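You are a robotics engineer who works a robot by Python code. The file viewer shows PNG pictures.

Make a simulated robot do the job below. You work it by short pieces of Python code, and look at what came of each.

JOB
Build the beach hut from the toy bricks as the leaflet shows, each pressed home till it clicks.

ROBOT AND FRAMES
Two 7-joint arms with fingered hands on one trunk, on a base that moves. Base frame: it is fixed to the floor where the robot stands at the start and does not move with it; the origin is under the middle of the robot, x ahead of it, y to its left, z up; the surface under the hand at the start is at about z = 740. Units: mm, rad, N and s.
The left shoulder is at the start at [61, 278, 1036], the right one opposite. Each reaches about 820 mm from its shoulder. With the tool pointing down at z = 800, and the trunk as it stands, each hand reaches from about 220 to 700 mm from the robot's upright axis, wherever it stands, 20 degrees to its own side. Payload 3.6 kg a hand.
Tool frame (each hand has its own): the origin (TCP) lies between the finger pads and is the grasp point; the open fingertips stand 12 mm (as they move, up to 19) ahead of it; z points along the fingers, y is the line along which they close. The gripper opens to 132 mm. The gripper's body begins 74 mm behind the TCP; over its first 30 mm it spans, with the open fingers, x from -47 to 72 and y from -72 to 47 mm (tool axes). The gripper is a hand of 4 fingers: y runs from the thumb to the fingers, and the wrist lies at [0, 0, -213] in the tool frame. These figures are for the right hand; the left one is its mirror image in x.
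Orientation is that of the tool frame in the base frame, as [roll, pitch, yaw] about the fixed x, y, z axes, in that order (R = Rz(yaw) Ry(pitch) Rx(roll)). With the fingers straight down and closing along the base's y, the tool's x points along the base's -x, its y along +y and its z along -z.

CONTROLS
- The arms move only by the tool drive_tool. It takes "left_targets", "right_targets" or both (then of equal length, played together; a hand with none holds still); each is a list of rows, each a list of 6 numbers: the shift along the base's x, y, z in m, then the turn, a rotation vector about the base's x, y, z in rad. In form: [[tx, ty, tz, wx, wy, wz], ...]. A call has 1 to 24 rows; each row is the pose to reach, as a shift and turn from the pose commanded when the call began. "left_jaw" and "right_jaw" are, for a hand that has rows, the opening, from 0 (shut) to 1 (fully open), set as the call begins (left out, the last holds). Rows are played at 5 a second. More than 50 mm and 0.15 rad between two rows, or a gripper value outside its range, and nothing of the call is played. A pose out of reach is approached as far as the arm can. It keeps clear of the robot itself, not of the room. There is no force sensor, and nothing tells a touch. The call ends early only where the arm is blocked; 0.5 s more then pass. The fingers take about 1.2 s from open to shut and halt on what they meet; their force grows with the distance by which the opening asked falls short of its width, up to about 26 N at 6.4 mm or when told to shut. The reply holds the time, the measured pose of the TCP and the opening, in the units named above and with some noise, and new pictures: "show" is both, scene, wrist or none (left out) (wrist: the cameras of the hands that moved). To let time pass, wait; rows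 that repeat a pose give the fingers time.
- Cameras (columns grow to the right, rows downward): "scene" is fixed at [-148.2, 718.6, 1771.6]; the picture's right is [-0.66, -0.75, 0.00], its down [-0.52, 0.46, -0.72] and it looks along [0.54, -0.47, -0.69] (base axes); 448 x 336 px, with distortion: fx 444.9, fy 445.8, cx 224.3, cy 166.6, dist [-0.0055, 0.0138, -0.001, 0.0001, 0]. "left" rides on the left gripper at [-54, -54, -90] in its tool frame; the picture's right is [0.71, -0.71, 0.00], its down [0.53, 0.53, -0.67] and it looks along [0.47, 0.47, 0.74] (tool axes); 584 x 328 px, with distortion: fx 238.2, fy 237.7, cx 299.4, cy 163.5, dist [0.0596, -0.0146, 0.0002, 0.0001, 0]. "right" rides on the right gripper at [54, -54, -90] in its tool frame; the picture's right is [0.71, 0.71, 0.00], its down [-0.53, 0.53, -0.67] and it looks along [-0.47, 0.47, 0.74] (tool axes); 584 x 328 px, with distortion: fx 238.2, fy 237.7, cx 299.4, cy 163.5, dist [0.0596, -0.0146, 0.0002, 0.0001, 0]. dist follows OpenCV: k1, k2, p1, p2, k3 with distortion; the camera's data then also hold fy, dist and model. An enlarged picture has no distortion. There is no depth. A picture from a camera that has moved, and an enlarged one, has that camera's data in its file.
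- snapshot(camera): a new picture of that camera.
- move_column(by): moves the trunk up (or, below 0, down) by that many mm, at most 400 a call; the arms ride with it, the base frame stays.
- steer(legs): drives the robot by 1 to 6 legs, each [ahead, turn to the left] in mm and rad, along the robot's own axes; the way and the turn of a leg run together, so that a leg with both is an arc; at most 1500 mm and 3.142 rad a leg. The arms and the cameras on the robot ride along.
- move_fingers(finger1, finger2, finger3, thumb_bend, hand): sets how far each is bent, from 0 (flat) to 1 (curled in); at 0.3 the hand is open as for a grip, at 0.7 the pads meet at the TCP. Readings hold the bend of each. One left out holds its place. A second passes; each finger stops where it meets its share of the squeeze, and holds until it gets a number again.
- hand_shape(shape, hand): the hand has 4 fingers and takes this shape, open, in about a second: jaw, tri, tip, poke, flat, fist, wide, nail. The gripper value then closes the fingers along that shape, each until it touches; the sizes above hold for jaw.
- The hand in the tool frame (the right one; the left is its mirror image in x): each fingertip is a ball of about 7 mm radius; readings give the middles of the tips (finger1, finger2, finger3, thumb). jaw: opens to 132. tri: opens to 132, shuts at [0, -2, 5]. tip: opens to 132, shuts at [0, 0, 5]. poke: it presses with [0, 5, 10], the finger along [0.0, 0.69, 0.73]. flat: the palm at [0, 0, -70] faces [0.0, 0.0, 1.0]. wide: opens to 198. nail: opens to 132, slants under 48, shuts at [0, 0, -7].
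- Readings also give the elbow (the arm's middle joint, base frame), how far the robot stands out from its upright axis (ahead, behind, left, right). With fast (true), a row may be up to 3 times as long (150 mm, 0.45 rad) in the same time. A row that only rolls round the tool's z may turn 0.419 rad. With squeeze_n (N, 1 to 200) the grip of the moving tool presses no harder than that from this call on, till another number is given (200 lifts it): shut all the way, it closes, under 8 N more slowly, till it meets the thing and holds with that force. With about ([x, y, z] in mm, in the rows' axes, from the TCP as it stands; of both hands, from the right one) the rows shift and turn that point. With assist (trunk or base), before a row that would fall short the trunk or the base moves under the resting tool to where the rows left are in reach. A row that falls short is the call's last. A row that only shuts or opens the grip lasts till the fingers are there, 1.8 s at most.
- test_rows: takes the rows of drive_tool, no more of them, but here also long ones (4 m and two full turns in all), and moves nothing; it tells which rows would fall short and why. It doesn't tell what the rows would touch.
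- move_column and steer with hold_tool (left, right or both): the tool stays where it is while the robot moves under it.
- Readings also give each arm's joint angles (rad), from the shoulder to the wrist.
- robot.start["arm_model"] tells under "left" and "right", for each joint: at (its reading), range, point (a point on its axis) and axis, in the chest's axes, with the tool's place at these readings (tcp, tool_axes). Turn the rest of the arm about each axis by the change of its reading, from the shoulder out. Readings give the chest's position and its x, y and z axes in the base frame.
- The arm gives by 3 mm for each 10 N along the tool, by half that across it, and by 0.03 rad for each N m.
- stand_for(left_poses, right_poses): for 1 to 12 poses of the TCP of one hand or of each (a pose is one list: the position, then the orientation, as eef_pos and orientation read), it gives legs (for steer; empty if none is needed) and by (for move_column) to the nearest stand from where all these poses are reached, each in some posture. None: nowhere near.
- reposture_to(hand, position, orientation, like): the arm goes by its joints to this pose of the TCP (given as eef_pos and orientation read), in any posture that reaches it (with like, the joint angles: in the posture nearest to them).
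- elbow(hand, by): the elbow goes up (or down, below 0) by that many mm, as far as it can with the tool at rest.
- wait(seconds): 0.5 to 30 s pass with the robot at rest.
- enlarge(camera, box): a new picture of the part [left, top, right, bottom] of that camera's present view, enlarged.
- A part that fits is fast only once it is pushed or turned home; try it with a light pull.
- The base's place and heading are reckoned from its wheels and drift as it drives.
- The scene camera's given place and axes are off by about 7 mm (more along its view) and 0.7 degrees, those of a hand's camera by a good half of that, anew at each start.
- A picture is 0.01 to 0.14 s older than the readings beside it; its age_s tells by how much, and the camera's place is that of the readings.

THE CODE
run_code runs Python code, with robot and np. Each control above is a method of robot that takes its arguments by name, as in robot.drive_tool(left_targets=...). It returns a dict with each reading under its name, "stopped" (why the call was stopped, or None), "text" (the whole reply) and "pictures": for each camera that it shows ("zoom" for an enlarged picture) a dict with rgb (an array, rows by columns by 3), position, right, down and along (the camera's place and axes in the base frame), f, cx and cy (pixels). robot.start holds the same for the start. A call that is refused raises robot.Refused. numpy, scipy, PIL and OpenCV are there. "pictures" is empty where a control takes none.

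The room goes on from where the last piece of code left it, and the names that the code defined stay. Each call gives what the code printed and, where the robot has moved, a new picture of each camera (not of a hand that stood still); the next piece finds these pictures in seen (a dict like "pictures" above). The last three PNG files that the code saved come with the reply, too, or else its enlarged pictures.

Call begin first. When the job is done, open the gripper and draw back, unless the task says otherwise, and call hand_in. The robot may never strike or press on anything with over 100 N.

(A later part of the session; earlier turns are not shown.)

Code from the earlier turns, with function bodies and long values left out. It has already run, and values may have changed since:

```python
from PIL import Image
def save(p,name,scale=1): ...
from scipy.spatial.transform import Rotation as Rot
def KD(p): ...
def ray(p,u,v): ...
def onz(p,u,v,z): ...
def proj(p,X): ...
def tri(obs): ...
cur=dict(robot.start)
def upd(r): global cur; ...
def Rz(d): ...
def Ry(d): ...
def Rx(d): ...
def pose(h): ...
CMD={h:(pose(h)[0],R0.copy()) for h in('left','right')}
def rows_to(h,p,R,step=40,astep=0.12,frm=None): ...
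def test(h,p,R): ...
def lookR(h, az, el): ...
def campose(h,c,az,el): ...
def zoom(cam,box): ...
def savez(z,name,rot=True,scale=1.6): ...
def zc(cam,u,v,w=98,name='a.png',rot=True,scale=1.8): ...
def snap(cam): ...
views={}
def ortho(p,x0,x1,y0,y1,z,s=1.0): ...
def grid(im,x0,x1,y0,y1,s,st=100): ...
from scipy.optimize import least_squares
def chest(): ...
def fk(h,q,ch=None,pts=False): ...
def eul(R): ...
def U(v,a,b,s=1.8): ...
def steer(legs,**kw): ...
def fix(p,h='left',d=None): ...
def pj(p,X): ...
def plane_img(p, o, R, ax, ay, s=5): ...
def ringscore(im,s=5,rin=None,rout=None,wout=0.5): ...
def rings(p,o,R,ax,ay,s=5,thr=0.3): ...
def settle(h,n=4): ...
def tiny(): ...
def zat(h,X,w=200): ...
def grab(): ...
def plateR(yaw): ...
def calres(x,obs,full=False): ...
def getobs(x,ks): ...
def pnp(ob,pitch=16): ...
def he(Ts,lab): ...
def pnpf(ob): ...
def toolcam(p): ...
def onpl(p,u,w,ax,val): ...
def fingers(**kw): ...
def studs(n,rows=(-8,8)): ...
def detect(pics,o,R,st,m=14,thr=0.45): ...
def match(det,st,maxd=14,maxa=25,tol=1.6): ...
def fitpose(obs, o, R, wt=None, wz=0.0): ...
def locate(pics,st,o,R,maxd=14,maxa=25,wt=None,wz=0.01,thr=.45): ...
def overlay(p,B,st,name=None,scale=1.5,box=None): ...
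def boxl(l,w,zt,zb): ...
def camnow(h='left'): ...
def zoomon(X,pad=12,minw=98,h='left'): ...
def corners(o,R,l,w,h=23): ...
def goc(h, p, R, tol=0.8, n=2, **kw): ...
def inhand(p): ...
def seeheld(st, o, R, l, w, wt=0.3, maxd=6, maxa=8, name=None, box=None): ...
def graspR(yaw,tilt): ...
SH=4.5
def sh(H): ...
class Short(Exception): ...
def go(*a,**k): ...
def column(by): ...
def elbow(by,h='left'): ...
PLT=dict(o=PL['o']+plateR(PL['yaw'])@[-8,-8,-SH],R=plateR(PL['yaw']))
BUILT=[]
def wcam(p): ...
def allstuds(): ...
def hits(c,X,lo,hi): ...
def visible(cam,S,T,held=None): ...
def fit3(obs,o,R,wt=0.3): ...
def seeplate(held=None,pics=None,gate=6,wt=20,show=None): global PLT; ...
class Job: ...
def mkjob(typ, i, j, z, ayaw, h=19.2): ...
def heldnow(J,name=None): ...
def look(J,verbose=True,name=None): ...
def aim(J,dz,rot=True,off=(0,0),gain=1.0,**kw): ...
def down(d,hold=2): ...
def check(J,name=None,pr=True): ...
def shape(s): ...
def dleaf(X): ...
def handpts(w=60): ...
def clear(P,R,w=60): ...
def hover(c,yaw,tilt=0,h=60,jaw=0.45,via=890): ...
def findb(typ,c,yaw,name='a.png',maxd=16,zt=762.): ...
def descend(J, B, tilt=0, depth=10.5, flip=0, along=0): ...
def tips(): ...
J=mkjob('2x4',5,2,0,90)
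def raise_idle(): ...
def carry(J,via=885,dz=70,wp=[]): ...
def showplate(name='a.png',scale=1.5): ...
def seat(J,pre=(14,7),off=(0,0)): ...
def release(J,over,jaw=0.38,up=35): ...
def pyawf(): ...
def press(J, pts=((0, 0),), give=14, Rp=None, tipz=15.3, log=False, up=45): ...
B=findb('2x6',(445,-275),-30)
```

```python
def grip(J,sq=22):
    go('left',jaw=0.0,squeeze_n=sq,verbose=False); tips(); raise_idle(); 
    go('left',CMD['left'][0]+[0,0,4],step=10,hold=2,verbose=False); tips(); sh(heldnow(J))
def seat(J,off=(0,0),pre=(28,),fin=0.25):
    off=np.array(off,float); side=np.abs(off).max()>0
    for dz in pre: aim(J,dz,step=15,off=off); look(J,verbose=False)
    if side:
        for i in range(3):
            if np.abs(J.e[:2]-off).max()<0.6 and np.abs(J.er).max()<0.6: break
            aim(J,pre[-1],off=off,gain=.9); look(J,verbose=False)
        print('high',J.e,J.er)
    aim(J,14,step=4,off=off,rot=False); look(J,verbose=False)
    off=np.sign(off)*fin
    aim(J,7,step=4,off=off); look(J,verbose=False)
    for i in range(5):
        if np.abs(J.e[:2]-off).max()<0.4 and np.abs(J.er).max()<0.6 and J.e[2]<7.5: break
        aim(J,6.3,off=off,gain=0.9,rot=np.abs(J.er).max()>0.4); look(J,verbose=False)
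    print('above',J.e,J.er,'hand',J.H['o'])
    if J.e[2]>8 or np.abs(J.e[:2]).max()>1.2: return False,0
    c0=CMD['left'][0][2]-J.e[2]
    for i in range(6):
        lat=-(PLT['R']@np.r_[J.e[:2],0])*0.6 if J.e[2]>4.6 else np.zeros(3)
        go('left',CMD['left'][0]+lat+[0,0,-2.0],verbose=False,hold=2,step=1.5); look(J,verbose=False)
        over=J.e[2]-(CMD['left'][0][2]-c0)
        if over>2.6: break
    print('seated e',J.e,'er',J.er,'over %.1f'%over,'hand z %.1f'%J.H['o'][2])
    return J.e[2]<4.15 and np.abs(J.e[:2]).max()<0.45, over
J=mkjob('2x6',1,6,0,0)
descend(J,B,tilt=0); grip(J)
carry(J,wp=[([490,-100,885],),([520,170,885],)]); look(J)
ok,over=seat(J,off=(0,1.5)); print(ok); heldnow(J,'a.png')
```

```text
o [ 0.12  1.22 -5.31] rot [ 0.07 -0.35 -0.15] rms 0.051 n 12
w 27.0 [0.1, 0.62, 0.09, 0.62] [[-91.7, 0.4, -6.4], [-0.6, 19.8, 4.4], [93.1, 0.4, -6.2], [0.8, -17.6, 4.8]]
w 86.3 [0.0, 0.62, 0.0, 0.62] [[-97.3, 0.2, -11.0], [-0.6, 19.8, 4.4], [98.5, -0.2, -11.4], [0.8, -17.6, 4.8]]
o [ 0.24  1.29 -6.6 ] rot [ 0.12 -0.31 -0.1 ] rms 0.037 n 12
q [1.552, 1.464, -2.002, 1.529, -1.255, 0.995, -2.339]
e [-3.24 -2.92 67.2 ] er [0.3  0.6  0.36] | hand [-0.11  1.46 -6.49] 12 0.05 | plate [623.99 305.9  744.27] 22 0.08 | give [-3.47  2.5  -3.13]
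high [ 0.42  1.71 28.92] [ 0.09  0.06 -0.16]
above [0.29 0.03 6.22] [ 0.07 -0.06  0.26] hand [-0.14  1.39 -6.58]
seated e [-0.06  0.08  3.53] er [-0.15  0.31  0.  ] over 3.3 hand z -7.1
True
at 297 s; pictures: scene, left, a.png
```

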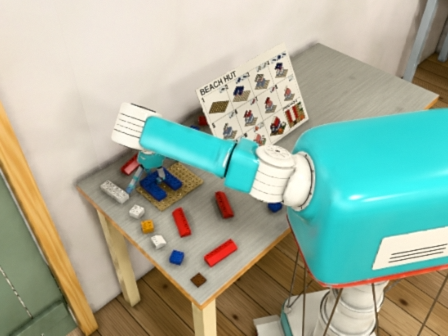

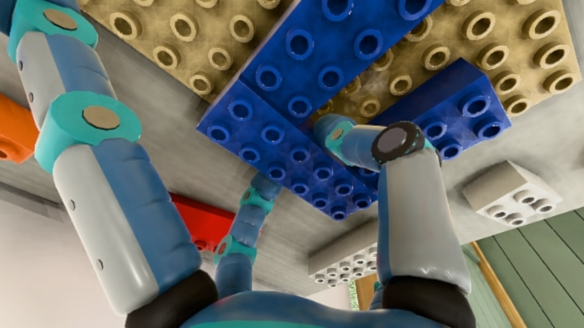

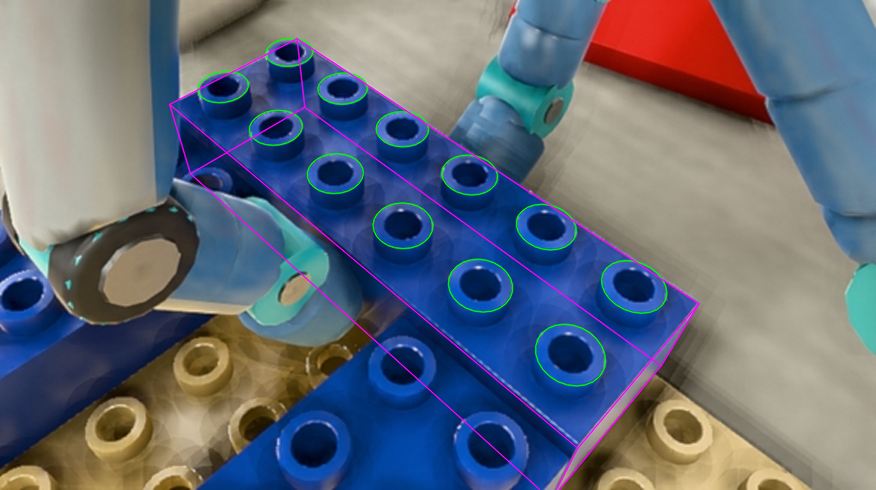

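```python
def press(J,pts=((0,0),),give=14,Rp=None,tipz=15.3,log=False,up=45,reopen=True):
    if Rp is None:
        Rc=CMD['left'][1]; yc=np.degrees(np.arctan2(-Rc[1,0],-Rc[0,0])); py=pyawf(); Rp=graspR(py+90*np.round((yc-py)/90),0)
    def at(ab): return PLT['o']+PLT['R']@(J.ol+J.Rl@[ab[0],ab[1],0])
    ax=-Rp[:,2]
    go('left',at(pts[0])+[0,0,40]+ax*5,Rp,verbose=False,step=20)
    if cur['left_shape']!='jaw': shape('jaw')
    go('left',jaw=0,hold=1,squeeze_n=200,verbose=False)
    for ab in pts:
        go('left',at(ab)+ax*tipz+[0,0,8],Rp,step=12,hold=3,verbose=False)
        for i in range(3):
            seeplate(held=(PLT['o']+PLT['R']@(J.ol+[0,0,3]),PLT['R']@J.Rl,J.l,J.w,J.top))
            c=at(ab)+ax*tipz; e=c+[0,0,7]-pose('left')[0]
            if np.abs(e[:2]).max()<0.7 or i==2: break
            go('left',CMD['left'][0]+e*0.9,hold=2,verbose=False)
        P0=pose('left')[0]; zoff=P0[2]-CMD['left'][0][2]
        if log:
            L=[]
            while CMD['left'][0][2]+zoff>c[2]-give+0.1:
                down(min(2.5,CMD['left'][0][2]+zoff-(c[2]-give)),hold=1); P=pose('left')[0]; L.append((round(P[2]-c[2],1),round(P[2]-CMD['left'][0][2]-zoff,1)))
            print([tuple(map(float,l)) for l in L])
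        else: go('left',[*CMD['left'][0][:2],c[2]-give-zoff],step=1.5,hold=3,verbose=False)
        P=pose('left')[0]; print('pressed',ab,'from',(P0-c)[:2],'at',P-c,'give %.1f'%(P[2]-CMD['left'][0][2]-zoff))
        go('left',[*CMD['left'][0][:2],c[2]+10],step=6,verbose=False)
    go('left',[*CMD['left'][0][:2],at((0,0))[2]+up],step=15,verbose=False)
    if reopen: shape('tip'); go('left',jaw=0.6,hold=2,verbose=False)
release(J,over); check(J); press(J,give=16); r=check(J,'a.png')
```

```text
placed e [0.09 0.08 3.5 ] er [-0.2   0.38  0.11] n 12 0.04 plate [625.44 305.76 744.44] 16 0.08
pressed (0, 0) from [-0.38  0.06] at [ 1.02 -0.44  0.05] give 16.1
placed e [0.67 0.65 1.67] er [-1.65  1.71  0.  ] n 12 0.02 plate [623.66 304.36 744.03] 12 0.08
at 319 s; pictures: scene, left, a.png
```

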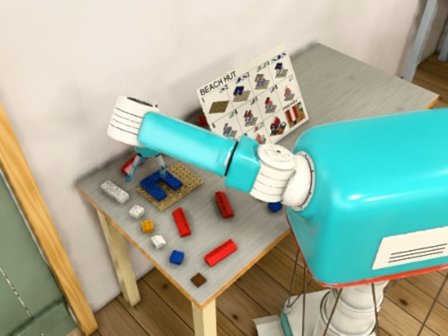

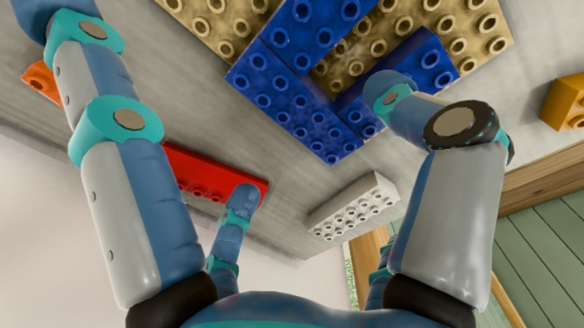

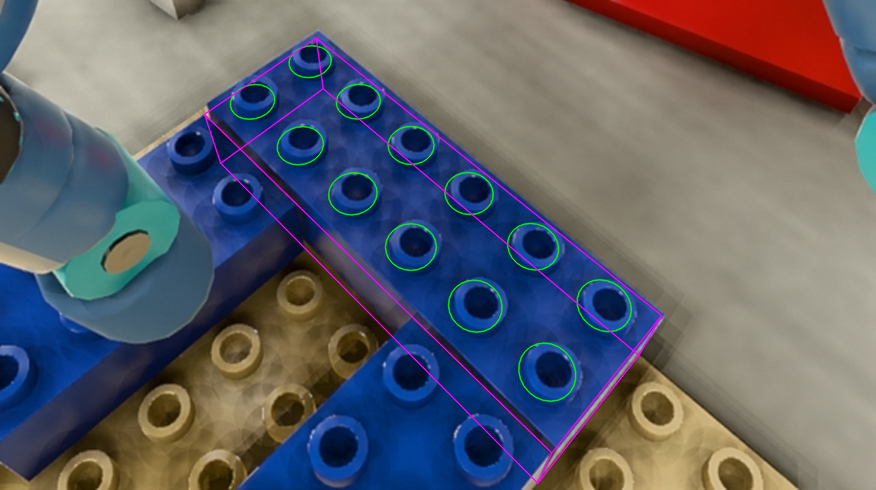

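```python
def heights(J,r):
    e,er=r; w=np.radians(er); C=np.array([[a*(J.l/2-8),b*8,0] for a in(-1,1) for b in(-1,1)])
    return C,np.array([e[2]+np.cross(w,J.Rl@c)[2] for c in C])
press(J,pts=[(-32,-2)],give=14,log=True); r=check(J); print(heights(J,r)[1])
press(J,pts=[(32,0)],give=14,log=True); r=check(J,'a.png'); print(heights(J,r)[1])
```

```text
[(2.6, -0.7), (1.7, 0.9), (1.5, 3.2), (1.2, 5.4), (-1.9, 4.8), (-1.4, 7.8), (-1.5, 10.2), (-1.5, 12.5)]
pressed (-32, -2) from [0.65 0.24] at [ 1.25  0.64 -1.5 ] give 12.5
placed e [-0.18 -0.27  0.8 ] er [ 0.73 -0.88 -0.05] n 12 0.03 plate [624.52 304.9  744.67] 12 0.09
[0.09 0.29 1.31 1.52]
[(4.4, -0.5), (2.3, -0.1), (0.3, 0.4), (-0.0, 2.6), (-0.2, 4.9), (-0.4, 7.2), (-0.7, 9.4), (-0.8, 11.8), (-0.8, 13.2)]
pressed (32, 0) from [ 0.63 -0.45] at [ 2.03  0.25 -0.82] give 13.2
placed e [0.17 0.27 0.57] er [-0.87  0.42  0.03] n 12 0.03 plate [624.58 304.47 745.05] 19 0.11
[0.98 0.74 0.4  0.16]
at 359 s; pictures: scene, left, a.png
```

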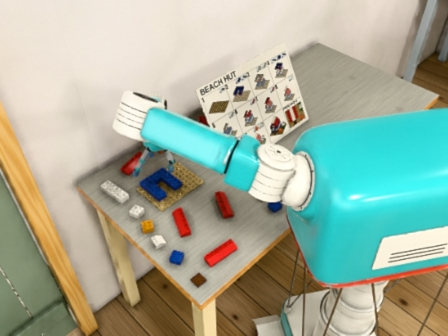

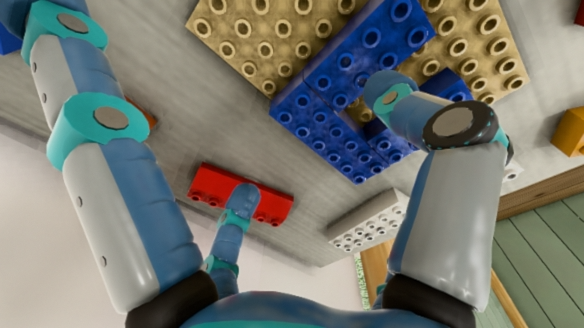

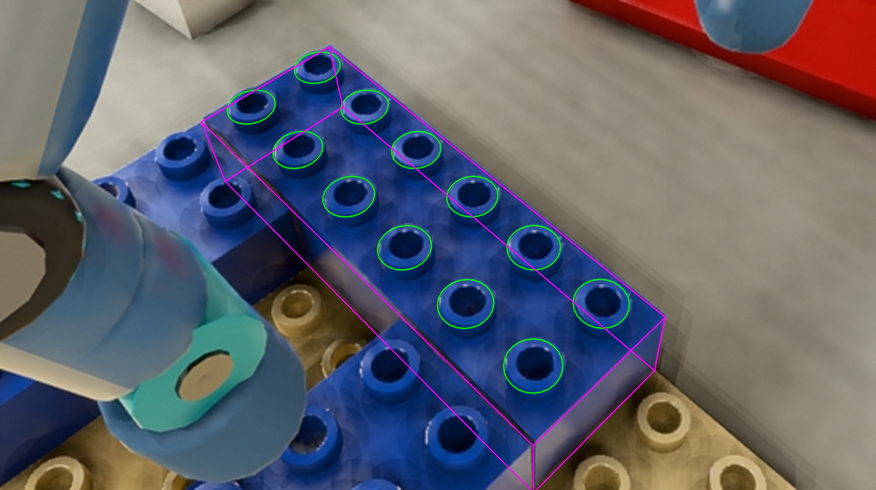

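```python
press(J,pts=[(-8,-1)],give=20,log=True); r=check(J,'a.png'); print(heights(J,r)[1])
```

```text
[(3.2, -0.8), (1.4, -0.1), (0.9, 1.9), (0.3, 3.8), (-0.6, 5.4), (-0.9, 7.6), (-1.1, 9.9), (-1.6, 11.9), (-1.9, 14.1), (-2.0, 16.5), (-3.2, 16.8)]
pressed (-8, -1) from [-0.18  0.23] at [ 0.82 -1.27 -3.24] give 16.8
placed e [0.13 0.37 0.38] er [-0.98  0.13 -0.01] n 12 0.02 plate [624.79 305.08 743.55] 15 0.08
[0.61 0.33 0.42 0.14]
at 384 s; pictures: scene, left, a.png
```

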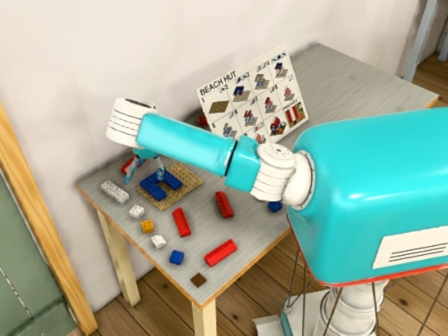

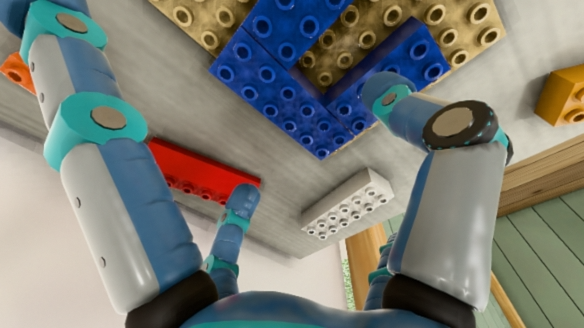

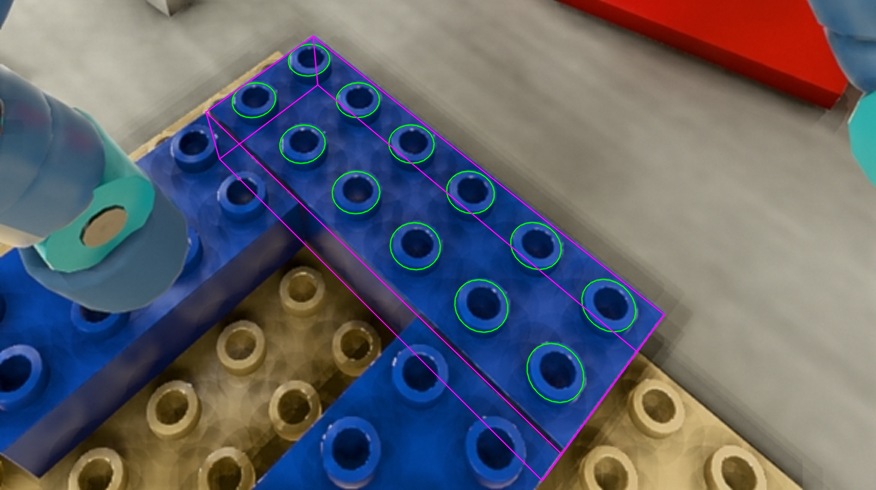

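```python
press(J,pts=[(0,-6)],give=16,log=True); r=check(J); print(heights(J,r)[1]); tiny()
```

```text
[(5.9, 1.5), (2.9, 1.0), (0.4, 1.0), (0.2, 3.3), (-0.1, 5.5), (0.6, 8.7), (0.1, 10.7), (0.3, 13.4), (-0.0, 15.6), (-1.8, 14.2)]
pressed (0, -6) from [-0.21 -0.2 ] at [ 0.99  2.   -1.81] give 14.2
placed e [ 0.05 -0.09  0.19] er [ 0.09  0.12 -0.02] n 12 0.03 plate [625.44 303.88 745.03] 18 0.07
[0.26 0.28 0.09 0.12]
at 407 s; pictures: scene, left, a.png
```

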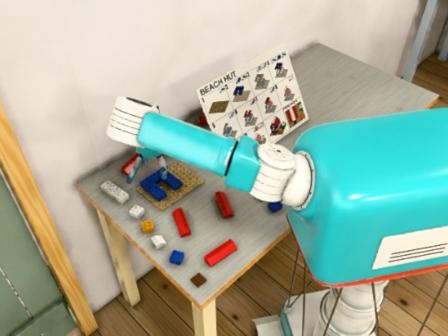

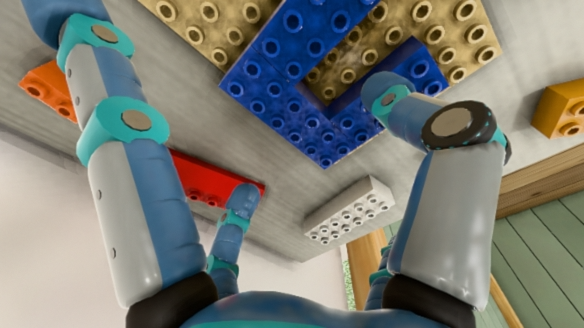

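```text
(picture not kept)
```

```python
BUILT.append(J.rec)
FS=1.002
def mosaic():
    ps=[wcam(zoom('left',[l,t,l+190,t+107])) for t in(0,90,180) for l in(110,280)]
    for p in ps: p['f']=p['f']*FS
    return ps
def inspect(poses,which=None):
    V=[]
    for P,R in poses:
        go('left',P,R,hold=3,verbose=False); T=seeplate(); T=seeplate(pics=mosaic(),gate=2); V.append(T)
    ids=sorted(set(k for T in V for _,s,_ in T['obs'] for k in [owner(x) for x in s]))
    bi=[k for k in ids if k>=0]
    data=[(vi,p,s,uv,np.array([owner(x) for x in s])) for vi,T in enumerate(V) for p,s,uv in T['obs']]
    def f(x):
        r=[]
        for vi,p,s,uv,ow in data:
            d=x[6*vi:6*vi+6]; s=s.astype(float).copy()
            for n,k in enumerate(bi):
                b=BUILT[k]; y=x[6*len(V)+3*n:][:3]; m=ow==k
                c=np.array([(b['i']+b['ni']/2)*16,(b['j']+b['nj']/2)*16,b['z']]); s[m]+=[0,0,y[0]]+np.cross([y[1],y[2],0],s[m]-c)
            R=Rot.from_rotvec(d[3:]).as_matrix()@V[vi]['R']; X=V[vi]['o']+V[vi]['R']@[64,64,0]+d[:3]+(s-[64,64,0])@R.T
            r.append(((pj(p,X)-uv)*np.linalg.norm(X-p['position'],axis=1)[:,None]/p['f']).ravel())
        return np.r_[np.concatenate(r),x[6*len(V):]*np.tile([.01,.3,.3],len(bi))]
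    s=least_squares(f,np.zeros(6*len(V)+3*len(bi)),loss='soft_l1',f_scale=.05,x_scale='jac')
    ow=np.concatenate([d[4] for d in data]); print('rms %.3f'%np.sqrt(np.mean(s.fun**2)),'plate studs',(ow<0).sum())
    for n,k in enumerate(bi):
        y=s.x[6*len(V)+3*n:][:3]; b=BUILT[k]; print(k,b['typ'],(b['i'],b['j'],round(b['z'],1)),'n',(ow==k).sum(),'dz %.2f'%y[0],'tilt',np.degrees(y[1:]))
def owner(x):
    for k in range(len(BUILT)-1,-1,-1):
        b=BUILT[k]
        if abs(x[2]-(b['z']+b['h']+SH))<.1 and (int(x[0]//16),int(x[1]//16)) in b['studs']: return k
    return -1
def pl(i,j,z): return PLT['o']+PLT['R']@[i*16,j*16,z]
py=pyawf()
inspect([(pl(4,4.5,80),graspR(py-90,0)),(pl(4,5,80),graspR(py,0)),(pl(4,5,80),graspR(py+90,0))]); tiny()
```

```text
rms 0.051 plate studs 109
0 2x4 (1, 2, 0) n 25 dz 0.03 tilt [-0.14  0.07]
1 2x4 (5, 2, 0) n 25 dz -0.01 tilt [ 0.1  -0.18]
2 2x6 (1, 6, 0) n 34 dz 0.05 tilt [ 0.12 -0.03]
at 415 s; pictures: scene, left, a.png
```

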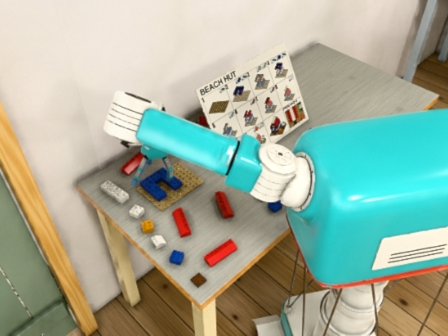

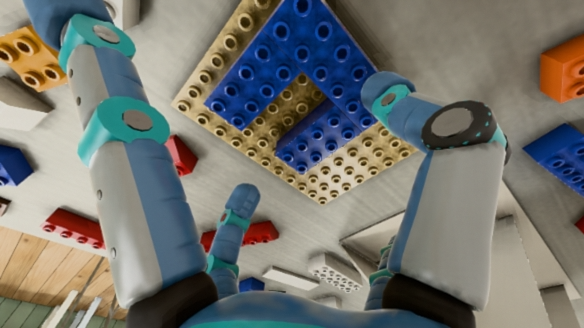

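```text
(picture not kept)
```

```python
go('left',[700,260,860],graspR(-20,0),verbose=False)
go('left',[740,330,850],graspR(-85,0),hold=2,jaw=0.9); print(cur['left_joint angles'])
v=wcam(snap('left')); views['far1']=v
Bx=(600,980,100,480)
Image.fromarray(grid(ortho(v,*Bx,739,s=2),*Bx,2,50)).save('b.png')
B=findb('2x6',(790,365),5)
```

```text
left at [738.8 330.5 847.9] err [-1.2  0.5 -2.1] rot [ 0.05  0.1  -0.06] w 118.8 t 420.8
[1.477, 1.621, -1.918, 1.475, -1.222, 1.066, -2.534]
2x6 [782.35 373.13 761.81] yaw 9.9 n 12 0.02
at 421 s; pictures: scene, left, b.png, a.png
```

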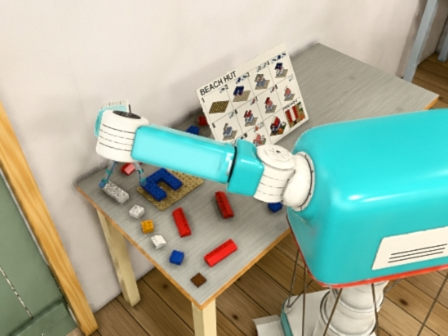

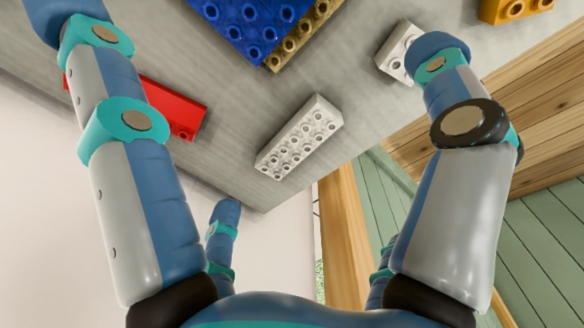

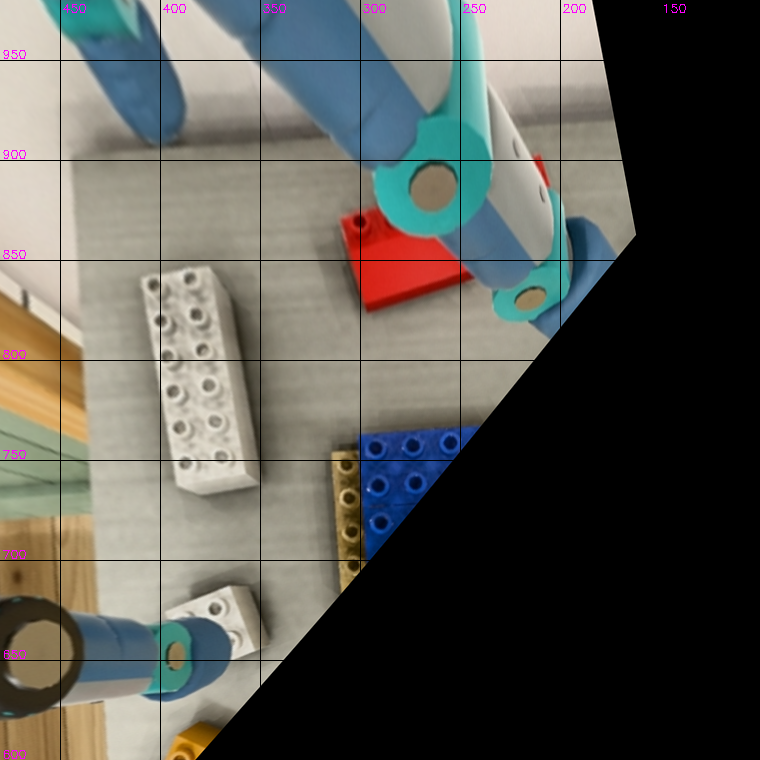

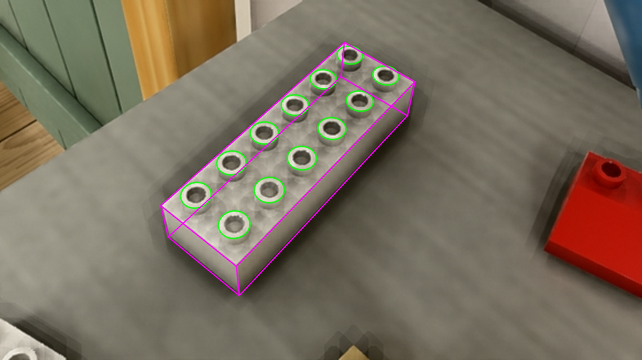

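```python
def dwall(X): return 902+(445-X[1])*0.059-X[0]
def clear(P,R,w=60):
    return min((round(float(min(dleaf(P+R@np.array(p,float)),dwall(P+R@np.array(p,float)))-r),1),n) for n,p,r in handpts(w))
J=mkjob('2x6',1,2,19.2,90)
Rg=graspR(B['yaw']-90,0); print(clear(B['o'],Rg,120))
go('left',B['o']+[0,0,50],Rg,verbose=False)
descend(J,B,flip=-90); grip(J); heldnow(J,'a.png')
```

```text
(35.1, 'kn')
o [ 0.6   1.14 -4.67] rot [  0.02   0.18 -90.21] rms 0.027 n 12
w 87.7 [0.1, 0.45, 0.1, 0.42] [[-91.0, -0.4, -4.7], [0.5, 49.3, 5.4], [92.4, 0.0, -5.6], [-0.2, -53.5, 5.0]]
w 97.8 [0.0, 0.45, 0.0, 0.43] [[-97.9, -0.4, -10.9], [0.5, 49.3, 5.4], [98.4, -0.3, -11.6], [-0.5, -52.6, 5.4]]
o [ 0.55 -2.27 -5.07] rot [ -0.04   0.11 -90.17] rms 0.031 n 12
at 428 s; pictures: scene, left, a.png
```

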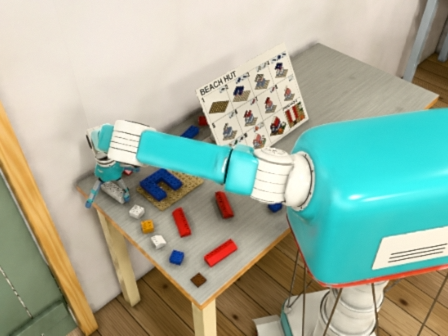

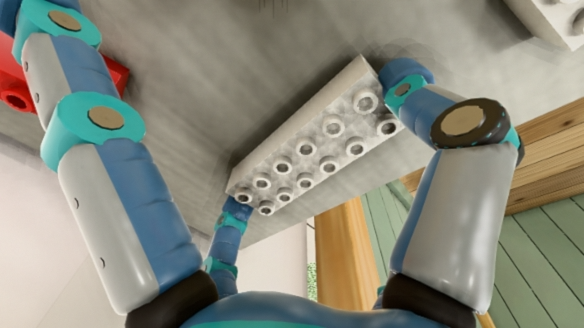

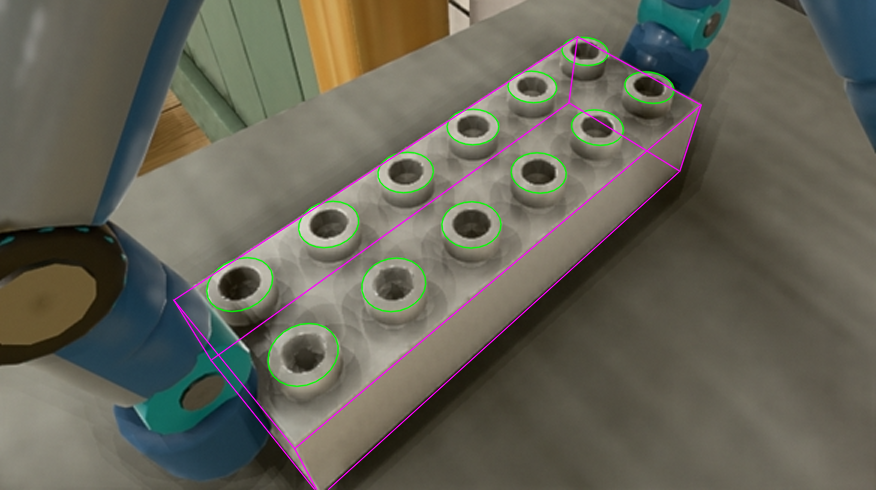

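```python
def zoom(cam,box):
    z=dict(robot.enlarge(camera=cam,box=list(map(int,box)))['pictures']['zoom'])
    if cam=='left': z['f']*=1.002
    return z
FS=1.0
def check(J,name=None,pr=True):
    held=(PLT['o']+PLT['R']@(J.ol+[0,0,2]),PLT['R']@J.Rl,J.l,J.w,J.top)
    ms=mosaic(); T=seeplate(held=held,pics=ms)
    o=PLT['o']+PLT['R']@(J.ol+[0,0,1]); R=PLT['R']@J.Rl
    z=wcam(zoomon(corners(o,R,J.l,J.w,10),pad=8)); Bk=locate([z]+ms[:4],J.st,o,R,5,5,wt=0.1)
    if Bk is None: print('not seen'); savez(z,'a.png'); return None
    e=PLT['R'].T@(Bk['o']-PLT['o'])-J.ol; er=np.degrees(Rot.from_matrix(PLT['R'].T@Bk['R']@J.Rl.T).as_rotvec())
    if pr: print('placed e',e,'er',er,'n',Bk['n'],'h',heights(J,(e,er))[1],'plate',PLT['o'],PLT['n'],'%.2f'%PLT['rms'])
    if name: overlay(z,dict(o=PLT['o']+PLT['R']@J.ol,R=R),J.st,name,scale=1.1,box=boxl(J.l-.2,31.8,-SH,-J.top))
    return e,er
def heights(J,r):
    e,er=r; w=np.radians(er); C=np.array([[a*(J.l/2),b*16,0] for a in(-1,1) for b in(-1,1)])
    return C,np.array([e[2]+np.cross(w,J.Rl@c)[2] for c in C])
def home(J,give=15,n=5,r=None,**kw):
    r=r or check(J)
    for i in range(n):
        C,h=heights(J,r)
        if h.max()<0.32: return True
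        if abs(r[1][2])>1 or np.abs(r[0][:2]).max()>3 or h.max()>5.5: print('not on its studs'); return False
        w=np.clip(h,0.03,None); c=(C*w[:,None]).sum(0)/w.sum()
        a=np.clip(c[0]*0.6,-(J.l/2-16),J.l/2-16); b=np.clip(c[1]*0.8,-6,6)
        press(J,pts=[(round(float(a),1),round(float(b),1))],give=give,up=55,**kw); r=check(J,'a.png')
    return heights(J,r)[1].max()<0.32
carry(J); look(J)
ok,over=seat(J,pre=(20,)); print(ok)
if ok: release(J,over,jaw=0.9,up=50); print(home(J,give=17))
```

```text
q [1.534, 1.618, -1.929, 1.674, -1.319, 1.052, -2.316]
e [-0.46 -2.16 67.14] er [-0.15  0.24  0.31] | hand [ 0.53 -2.14 -4.99] 12 0.03 | plate [624.48 303.42 743.58] 32 0.08 | give [-2.64 -0.47 -3.34]
above [ 0.06 -0.4   7.06] [ 0.   -0.06  0.02] hand [ 0.52 -2.14 -5.01]
seated e [-0.   -0.03  3.69] er [0.07 0.22 0.1 ] over 2.6 hand z -5.5
True
placed e [ 0.08 -0.15  3.78] er [ 0.24 -0.09 -0.  ] n 12 h [3.6  3.55 4.01 3.96] plate [626.05 302.99 743.81] 30 0.09
pressed (1.6, -0.1) from [0.19 0.23] at [2.09 2.03 0.47] give 17.5
placed e [0.11 0.7  1.88] er [-1.85 -0.07 -0.  ] n 12 h [3.45 3.41 0.35 0.31] plate [625.98 303.86 744.39] 27 0.10
pressed (-23.7, -0.1) from [-0.69 -0.47] at [-1.09 -2.37 -1.11] give 15.9
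placed e [ 0.6  -0.01  0.54] er [ 0.1   1.37 -0.02] n 12 h [0.07 0.83 0.24 1.01] plate [625.66 304.75 744.38] 36 0.08
pressed (4.6, 6.0) from [-0.49 -0.52] at [ 1.21  1.58 -0.96] give 16.0
placed e [-0.05 -0.05  0.26] er [ 0.14 -0.37 -0.04] n 12 h [0.25 0.04 0.48 0.27] plate [625.04 304.75 744.11] 21 0.08
pressed (12.5, -5.1) from [-0.14 -0.12] at [ 0.36 -1.42 -2.18] give 14.8
placed e [ 0.15 -0.05  0.26] er [ 0.17 -0.    0.01] n 12 h [0.11 0.11 0.4  0.4 ] plate [625.3  305.4  742.66] 22 0.11
pressed (16.3, -0.0) from [-0.66 -0.53] at [-0.06 -0.03 -1.33] give 15.7
placed e [ 0.18 -0.12  0.28] er [ 0.27  0.21 -0.01] n 12 h [-0.    0.11  0.45  0.56] plate [625.45 304.31 743.84] 19 0.11
False
at 532 s; pictures: scene, left, a.png
```

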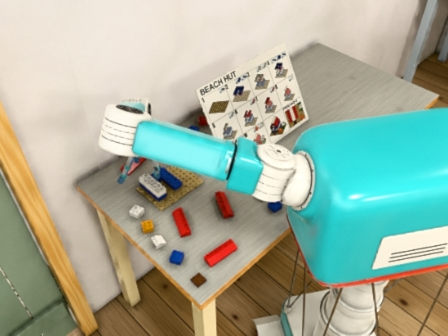

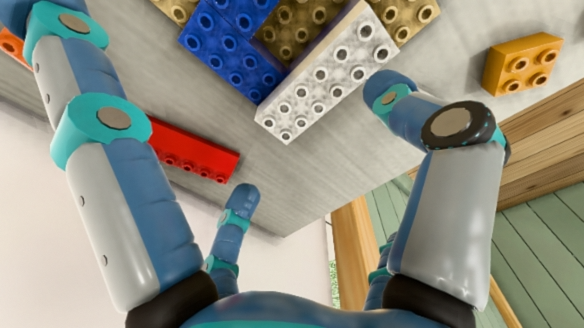

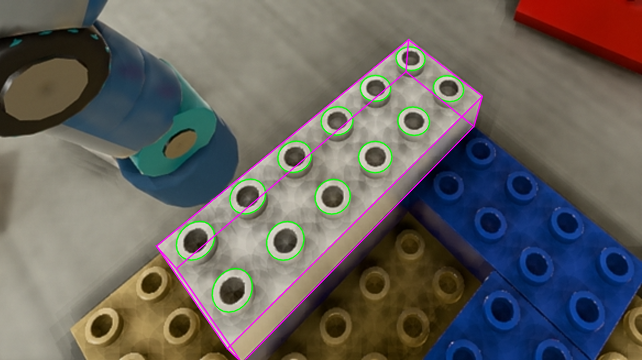

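```python
BUILT.append(J.rec)
def insp(i=4,j=5,z=100,yaws=(-90,0,90)):
    py=pyawf(); inspect([(pl(i,j,z),graspR(py+y,0)) for y in yaws])
insp(); tiny()
```

```text
rms 0.051 plate studs 95
1 2x4 (5, 2, 0) n 23 dz 0.00 tilt [ 0.09 -0.13]
2 2x6 (1, 6, 0) n 25 dz 0.09 tilt [ 0.09 -0.03]
3 2x6 (1, 2, 19.2) n 36 dz 0.13 tilt [-0.07  0.01]
at 540 s; pictures: scene, left, a.png
```

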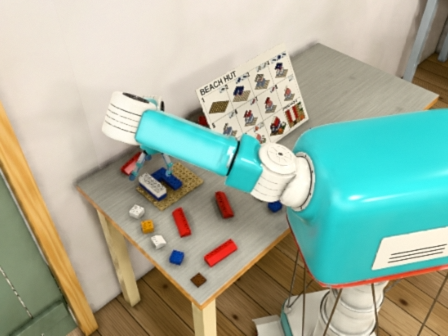

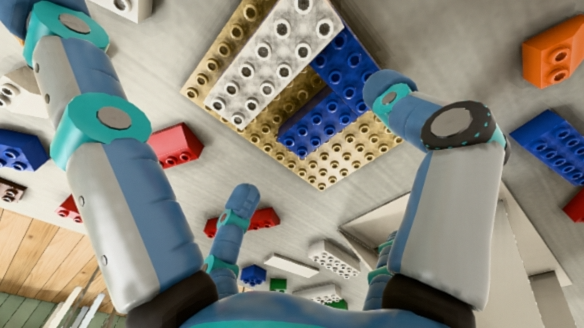

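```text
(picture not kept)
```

```python
hover((665,370),20,via=860,jaw=0.42)
B=findb('2x2',(665,370),20)
```

```text
clear (136.4, 'idle')
q [1.517, 1.812, -2.115, 1.752, -1.337, 0.89, -0.641] elbow [458.2, 472.9, 1205.7]
2x2 [666.59 365.52 762.82] yaw 21.8 n 4 0.01
at 545 s; pictures: scene, left, a.png
```

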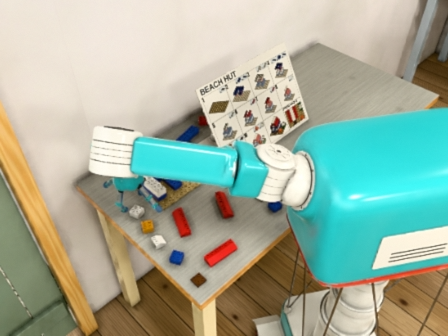

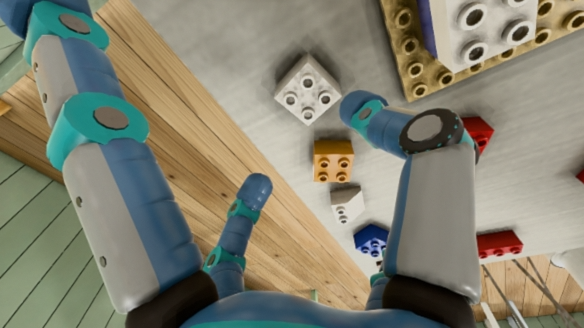

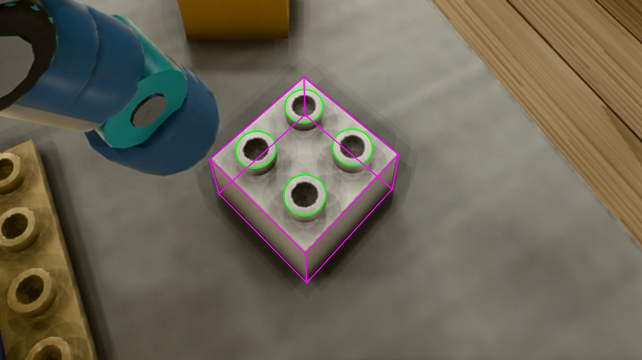

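```python
J=mkjob('2x2',3,6,19.2,0)
descend(J,B); grip(J)
carry(J); look(J)
ok,over=seat(J,off=(1.5,0)); print(ok)
if ok: release(J,over,up=50); print(home(J,give=11,n=2))
else: heldnow(J,'a.png')
```

```text
o [-0.58  1.18 -6.03] rot [ 0.1   0.1  -0.25] rms 0.005 n 4
w 27.5 [0.09, 0.62, 0.1, 0.62] [[-92.9, -0.3, -8.3], [0.3, 19.9, 5.5], [91.3, -0.3, -4.6], [0.3, -18.9, 5.1]]
w 86.1 [0.0, 0.62, 0.06, 0.62] [[-98.1, 0.0, -10.1], [0.3, 19.9, 5.5], [94.9, 0.5, -7.8], [0.3, -18.0, 4.4]]
o [-0.54  1.38 -6.99] rot [ 0.07  0.26 -0.38] rms 0.008 n 4
q [1.511, 1.491, -1.887, 1.529, -1.274, 1.07, -2.34]
e [ 0.6  -2.03 66.9 ] er [0.17 0.14 0.31] | hand [-0.84  1.17 -7.27] 4 0.00 | plate [625.83 305.54 743.84] 26 0.08 | give [-1.46  0.55 -3.62]
high [ 1.33  0.2  29.13] [ 0.    0.17 -0.09]
above [-0.01  0.11  6.72] [-0.16  0.03 -0.04] hand [-0.82  1.18 -7.24]
seated e [ 0.01 -0.2   3.46] er [-0.23 -0.02  0.15] over 2.7 hand z -7.6
True
placed e [-0.03 -0.04  3.42] er [-0.   -0.04 -0.1 ] n 4 h [3.41 3.4  3.43 3.43] plate [626.15 305.69 744.12] 27 0.11
pressed (0.0, -0.0) from [0.16 0.03] at [ 1.66 -0.87 -1.72] give 9.3
placed e [ 0.16 -0.22  0.37] er [ 0.28  0.18 -0.16] n 4 h [0.34 0.5  0.24 0.4 ] plate [625.48 305.03 744.07] 27 0.12
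pressed (-0.0, 2.7) from [-0.62  0.36] at [0.58 1.06 0.57] give 11.6
placed e [ 0.14 -0.2   0.32] er [ 0.47  0.12 -0.2 ] n 4 h [0.23 0.49 0.16 0.42] plate [626.54 304.2  743.75] 27 0.14
False
at 600 s; pictures: scene, left, a.png
```

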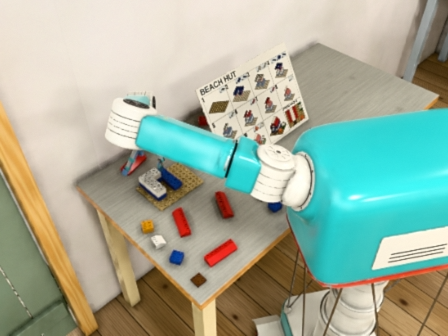

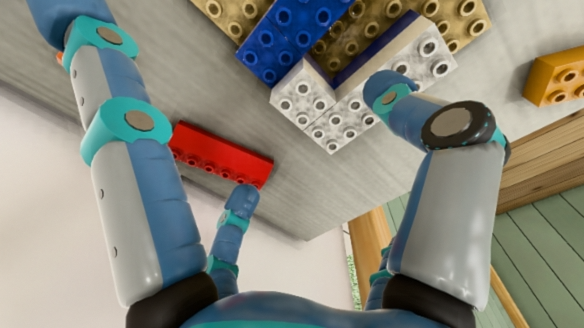

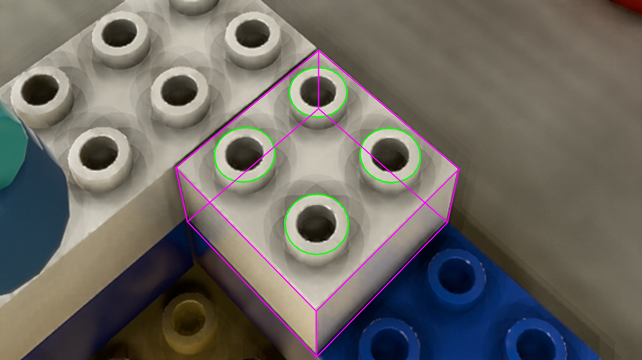

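```python
BUILT.append(J.rec); insp()
go('left',[540,170,885],verbose=False)
hover((440,-113),-10)
B=findb('2x6',(440,-113),-10)
```

```text
rms 0.052 plate studs 94
1 2x4 (5, 2, 0) n 22 dz 0.02 tilt [ 0.07 -0.14]
2 2x6 (1, 6, 0) n 8 dz 0.05 tilt [ 0.13 -0.04]
3 2x6 (1, 2, 19.2) n 36 dz 0.15 tilt [-0.03  0.01]
4 2x2 (3, 6, 19.2) n 13 dz 0.12 tilt [ 0.17 -0.08]
clear (78.4, 'idle')
q [1.751, 0.531, -1.829, 1.887, -1.529, 1.021, 0.415] elbow [553.0, 107.3, 1178.7]
2x6 [ 439.15 -112.26  762.11] yaw -12.5 n 12 0.02
at 614 s; pictures: scene, left, a.png
```

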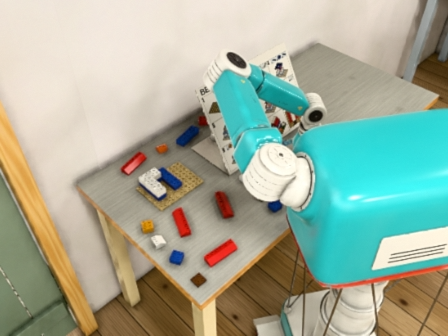

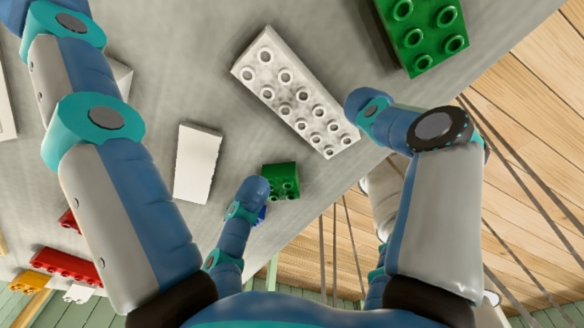

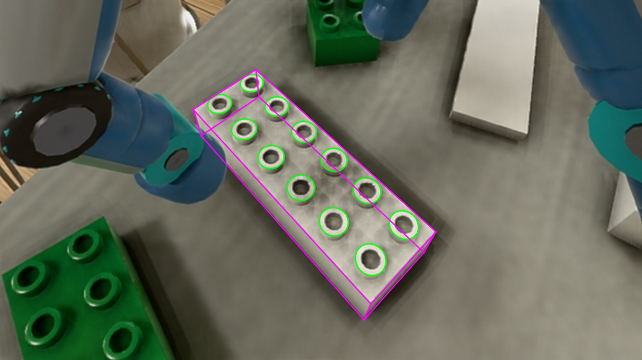

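```python
def press2(J,half=32,give=16,ab=(0,0),tipz=10.5,log=True,up=55,yaw=None):
    # two fingertips, spread along the brick's length
    Rc=CMD['left'][1]; yc=np.degrees(np.arctan2(-Rc[1,0],-Rc[0,0])); a=PLT['R']@J.Rl[:,0]; ya=np.degrees(np.arctan2(a[1],a[0]))+90
    yw=ya+180*np.round(((yc if yaw is None else yaw)-ya)/180); Rp=graspR(yw,0)
    def at(): return PLT['o']+PLT['R']@(J.ol+J.Rl@[ab[0],ab[1],0])
    go('left',at()+[0,0,45],Rp,verbose=False,step=20,jaw=(2*half-13.5)/132)
    go('left',at()+[0,0,tipz+13],Rp,step=12,hold=3,verbose=False)
    for i in range(3):
        seeplate(held=(PLT['o']+PLT['R']@(J.ol+[0,0,3]),PLT['R']@J.Rl,J.l,J.w,J.top))
        c=at()+[0,0,tipz]; e=c+[0,0,11]-pose('left')[0]
        if np.abs(e[:2]).max()<0.7 or i==2: break
        go('left',CMD['left'][0]+e*0.9,hold=2,verbose=False)
    P0=pose('left')[0]; zoff=P0[2]-CMD['left'][0][2]; L=[]; t0=cur['left_fingertips']
    while CMD['left'][0][2]+zoff>c[2]-give+0.1:
        down(min(2.5,CMD['left'][0][2]+zoff-(c[2]-give)),hold=1); P=pose('left')[0]; L.append((round(P[2]-c[2],1),round(P[2]-CMD['left'][0][2]-zoff,1)))
    if log: print([tuple(map(float,l)) for l in L]); print(t0[1::2],cur['left_fingertips'][1::2],'drift',(P-c)[:2])
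    go('left',[*CMD['left'][0][:2],c[2]+14],step=6,verbose=False)
    go('left',[*CMD['left'][0][:2],at()[2]+up],step=15,verbose=False,hold=2)
J=mkjob('2x6',5,2,19.2,90)
descend(J,B); grip(J)
carry(J,wp=[([520,170,885],)]); look(J)
ok,over=seat(J,off=(1.5,0)); print(ok)
if ok: release(J,over,up=50); check(J); press2(J,yaw=-86); r=check(J,'a.png')
else: heldnow(J,'a.png')
```

```text
o [-0.27  0.52 -5.44] rot [0.1  0.21 0.15] rms 0.022 n 12
w 28.6 [0.15, 0.62, 0.17, 0.62] [[-86.8, -0.2, -1.5], [0.2, 19.2, 3.3], [84.2, 0.4, -1.0], [0.1, -18.0, 3.7]]
w 84.8 [0.05, 0.62, 0.0, 0.62] [[-97.4, 0.0, -10.8], [0.2, 19.2, 3.3], [98.7, 0.3, -11.7], [0.1, -18.0, 3.7]]
o [-0.24  1.09 -6.68] rot [0.01 0.22 0.11] rms 0.013 n 12
q [1.646, 1.475, -2.026, 1.676, -1.3, 1.009, -0.62]
e [-2.44 -1.09 68.  ] er [ 0.16 -0.18 -0.21] | hand [-0.6   1.06 -6.73] 12 0.02 | plate [626.   304.82 742.75] 30 0.06 | give [-2.15  2.44 -3.34]
high [ 1.97  0.28 28.26] [-0.14 -0.1  -0.25]
above [0.43 0.2  6.98] [-0.2  -0.15  0.21] hand [-0.6   1.07 -6.72]
seated e [0.54 0.73 4.1 ] er [-0.13 -0.03  0.2 ] over 3.1 hand z -7.3
False
at 633 s; pictures: scene, left, a.png
```

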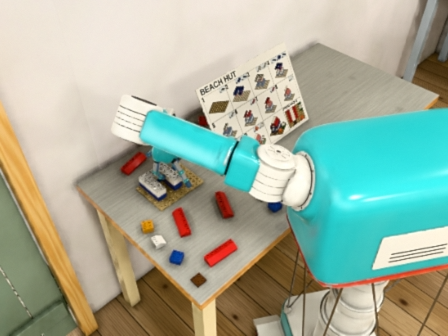

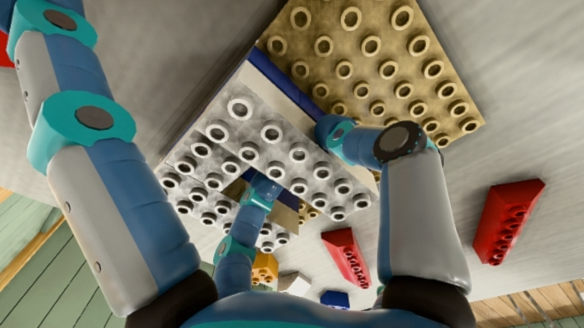

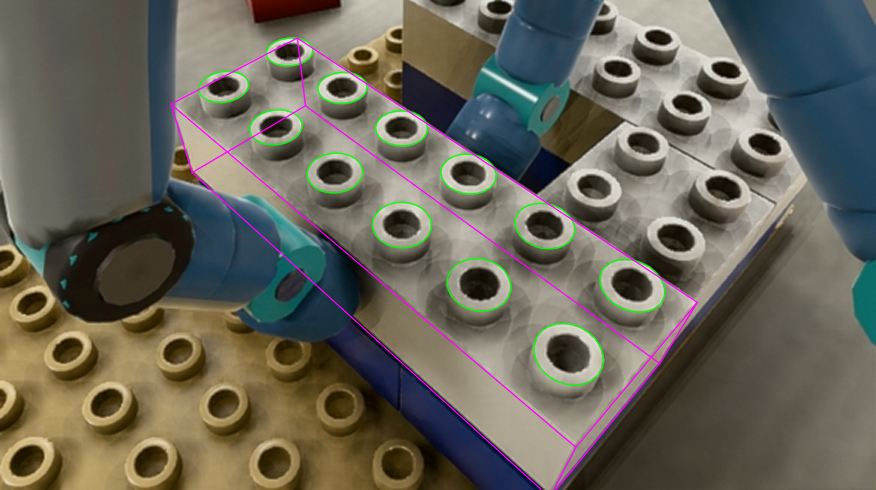

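```python
def nudge(J,over):
    for i in range(4):
        if J.e[2]<3.95 and np.abs(J.e[:2]).max()<0.35: break
        z0=J.e[2]
        go('left',CMD['left'][0]-PLT['R']@np.r_[J.e[:2],0]*1.2,verbose=False,hold=2); look(J,verbose=False); over+=J.e[2]-z0
        print('nudged e',J.e,'er',J.er)
    return J.e[2]<4.1 and np.abs(J.e[:2]).max()<0.45, over
ok,over=nudge(J,over)
if ok: release(J,over,up=50); check(J); press2(J,yaw=-86); r=check(J,'a.png')
```

```text
nudged e [-0.14 -0.05  3.44] er [-0.11 -0.37  0.11]
placed e [-0.24  0.01  3.5 ] er [-0.02 -0.33  0.01] n 12 h [3.6  3.42 3.57 3.39] plate [625.65 304.92 744.83] 41 0.09
[(8.4, -0.3), (6.7, 0.5), (3.6, -0.1), (3.7, 2.5), (2.9, 4.2), (3.5, 7.3), (3.4, 9.7), (3.5, 12.3), (3.3, 14.6), (3.0, 16.8), (2.9, 18.9)]
[[0.0, 31.3, 4.9], [0.2, -32.4, 5.4]] [[-0.5, 31.6, 4.5], [0.8, -31.6, 5.0]] drift [ 0.97 -3.13]
placed e [ 2.11 -0.14  1.68] er [ 0.31  5.43 -0.07] n 12 h [-0.1   2.93  0.42  3.45] plate [626.78 306.77 745.32] 51 0.08
at 654 s; pictures: scene, left, a.png
```

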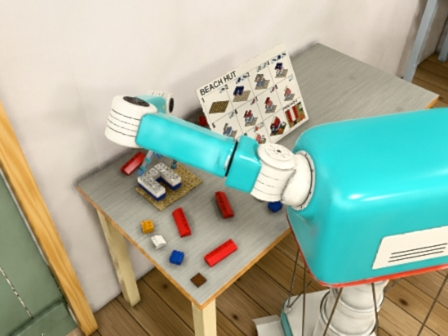

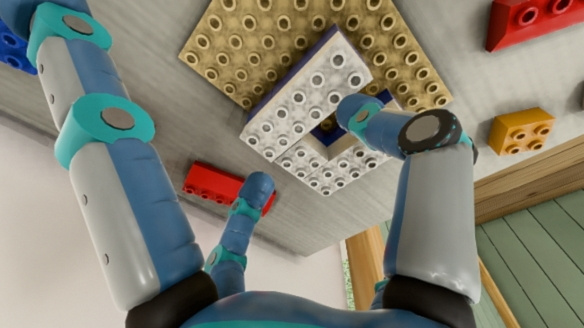

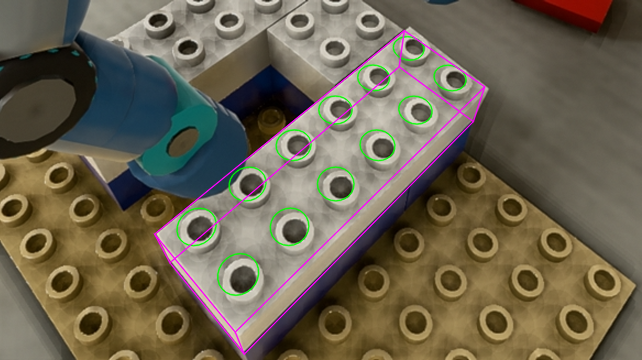

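```python
press2(J,half=24,ab=(0,6),tipz=13,give=14); r=check(J,'a.png')
```

```text
[(8.4, 0.3), (5.2, -0.4), (4.8, 1.7), (4.7, 4.1), (3.2, 5.1), (2.7, 7.1), (3.5, 10.4), (3.1, 12.5), (1.1, 13.0), (-1.5, 12.5)]
[[0.8, 24.0, 5.5], [0.2, -23.5, 4.9]] [[0.2, 23.5, 5.6], [0.3, -22.1, 4.3]] drift [ 2.43 -3.11]
placed e [-0.12  0.12  0.48] er [-0.45 -0.42 -0.03] n 10 h [ 0.97  0.74  0.23 -0.01] plate [631.65 310.5  744.36] 31 0.09
at 670 s; pictures: scene, left, a.png
```

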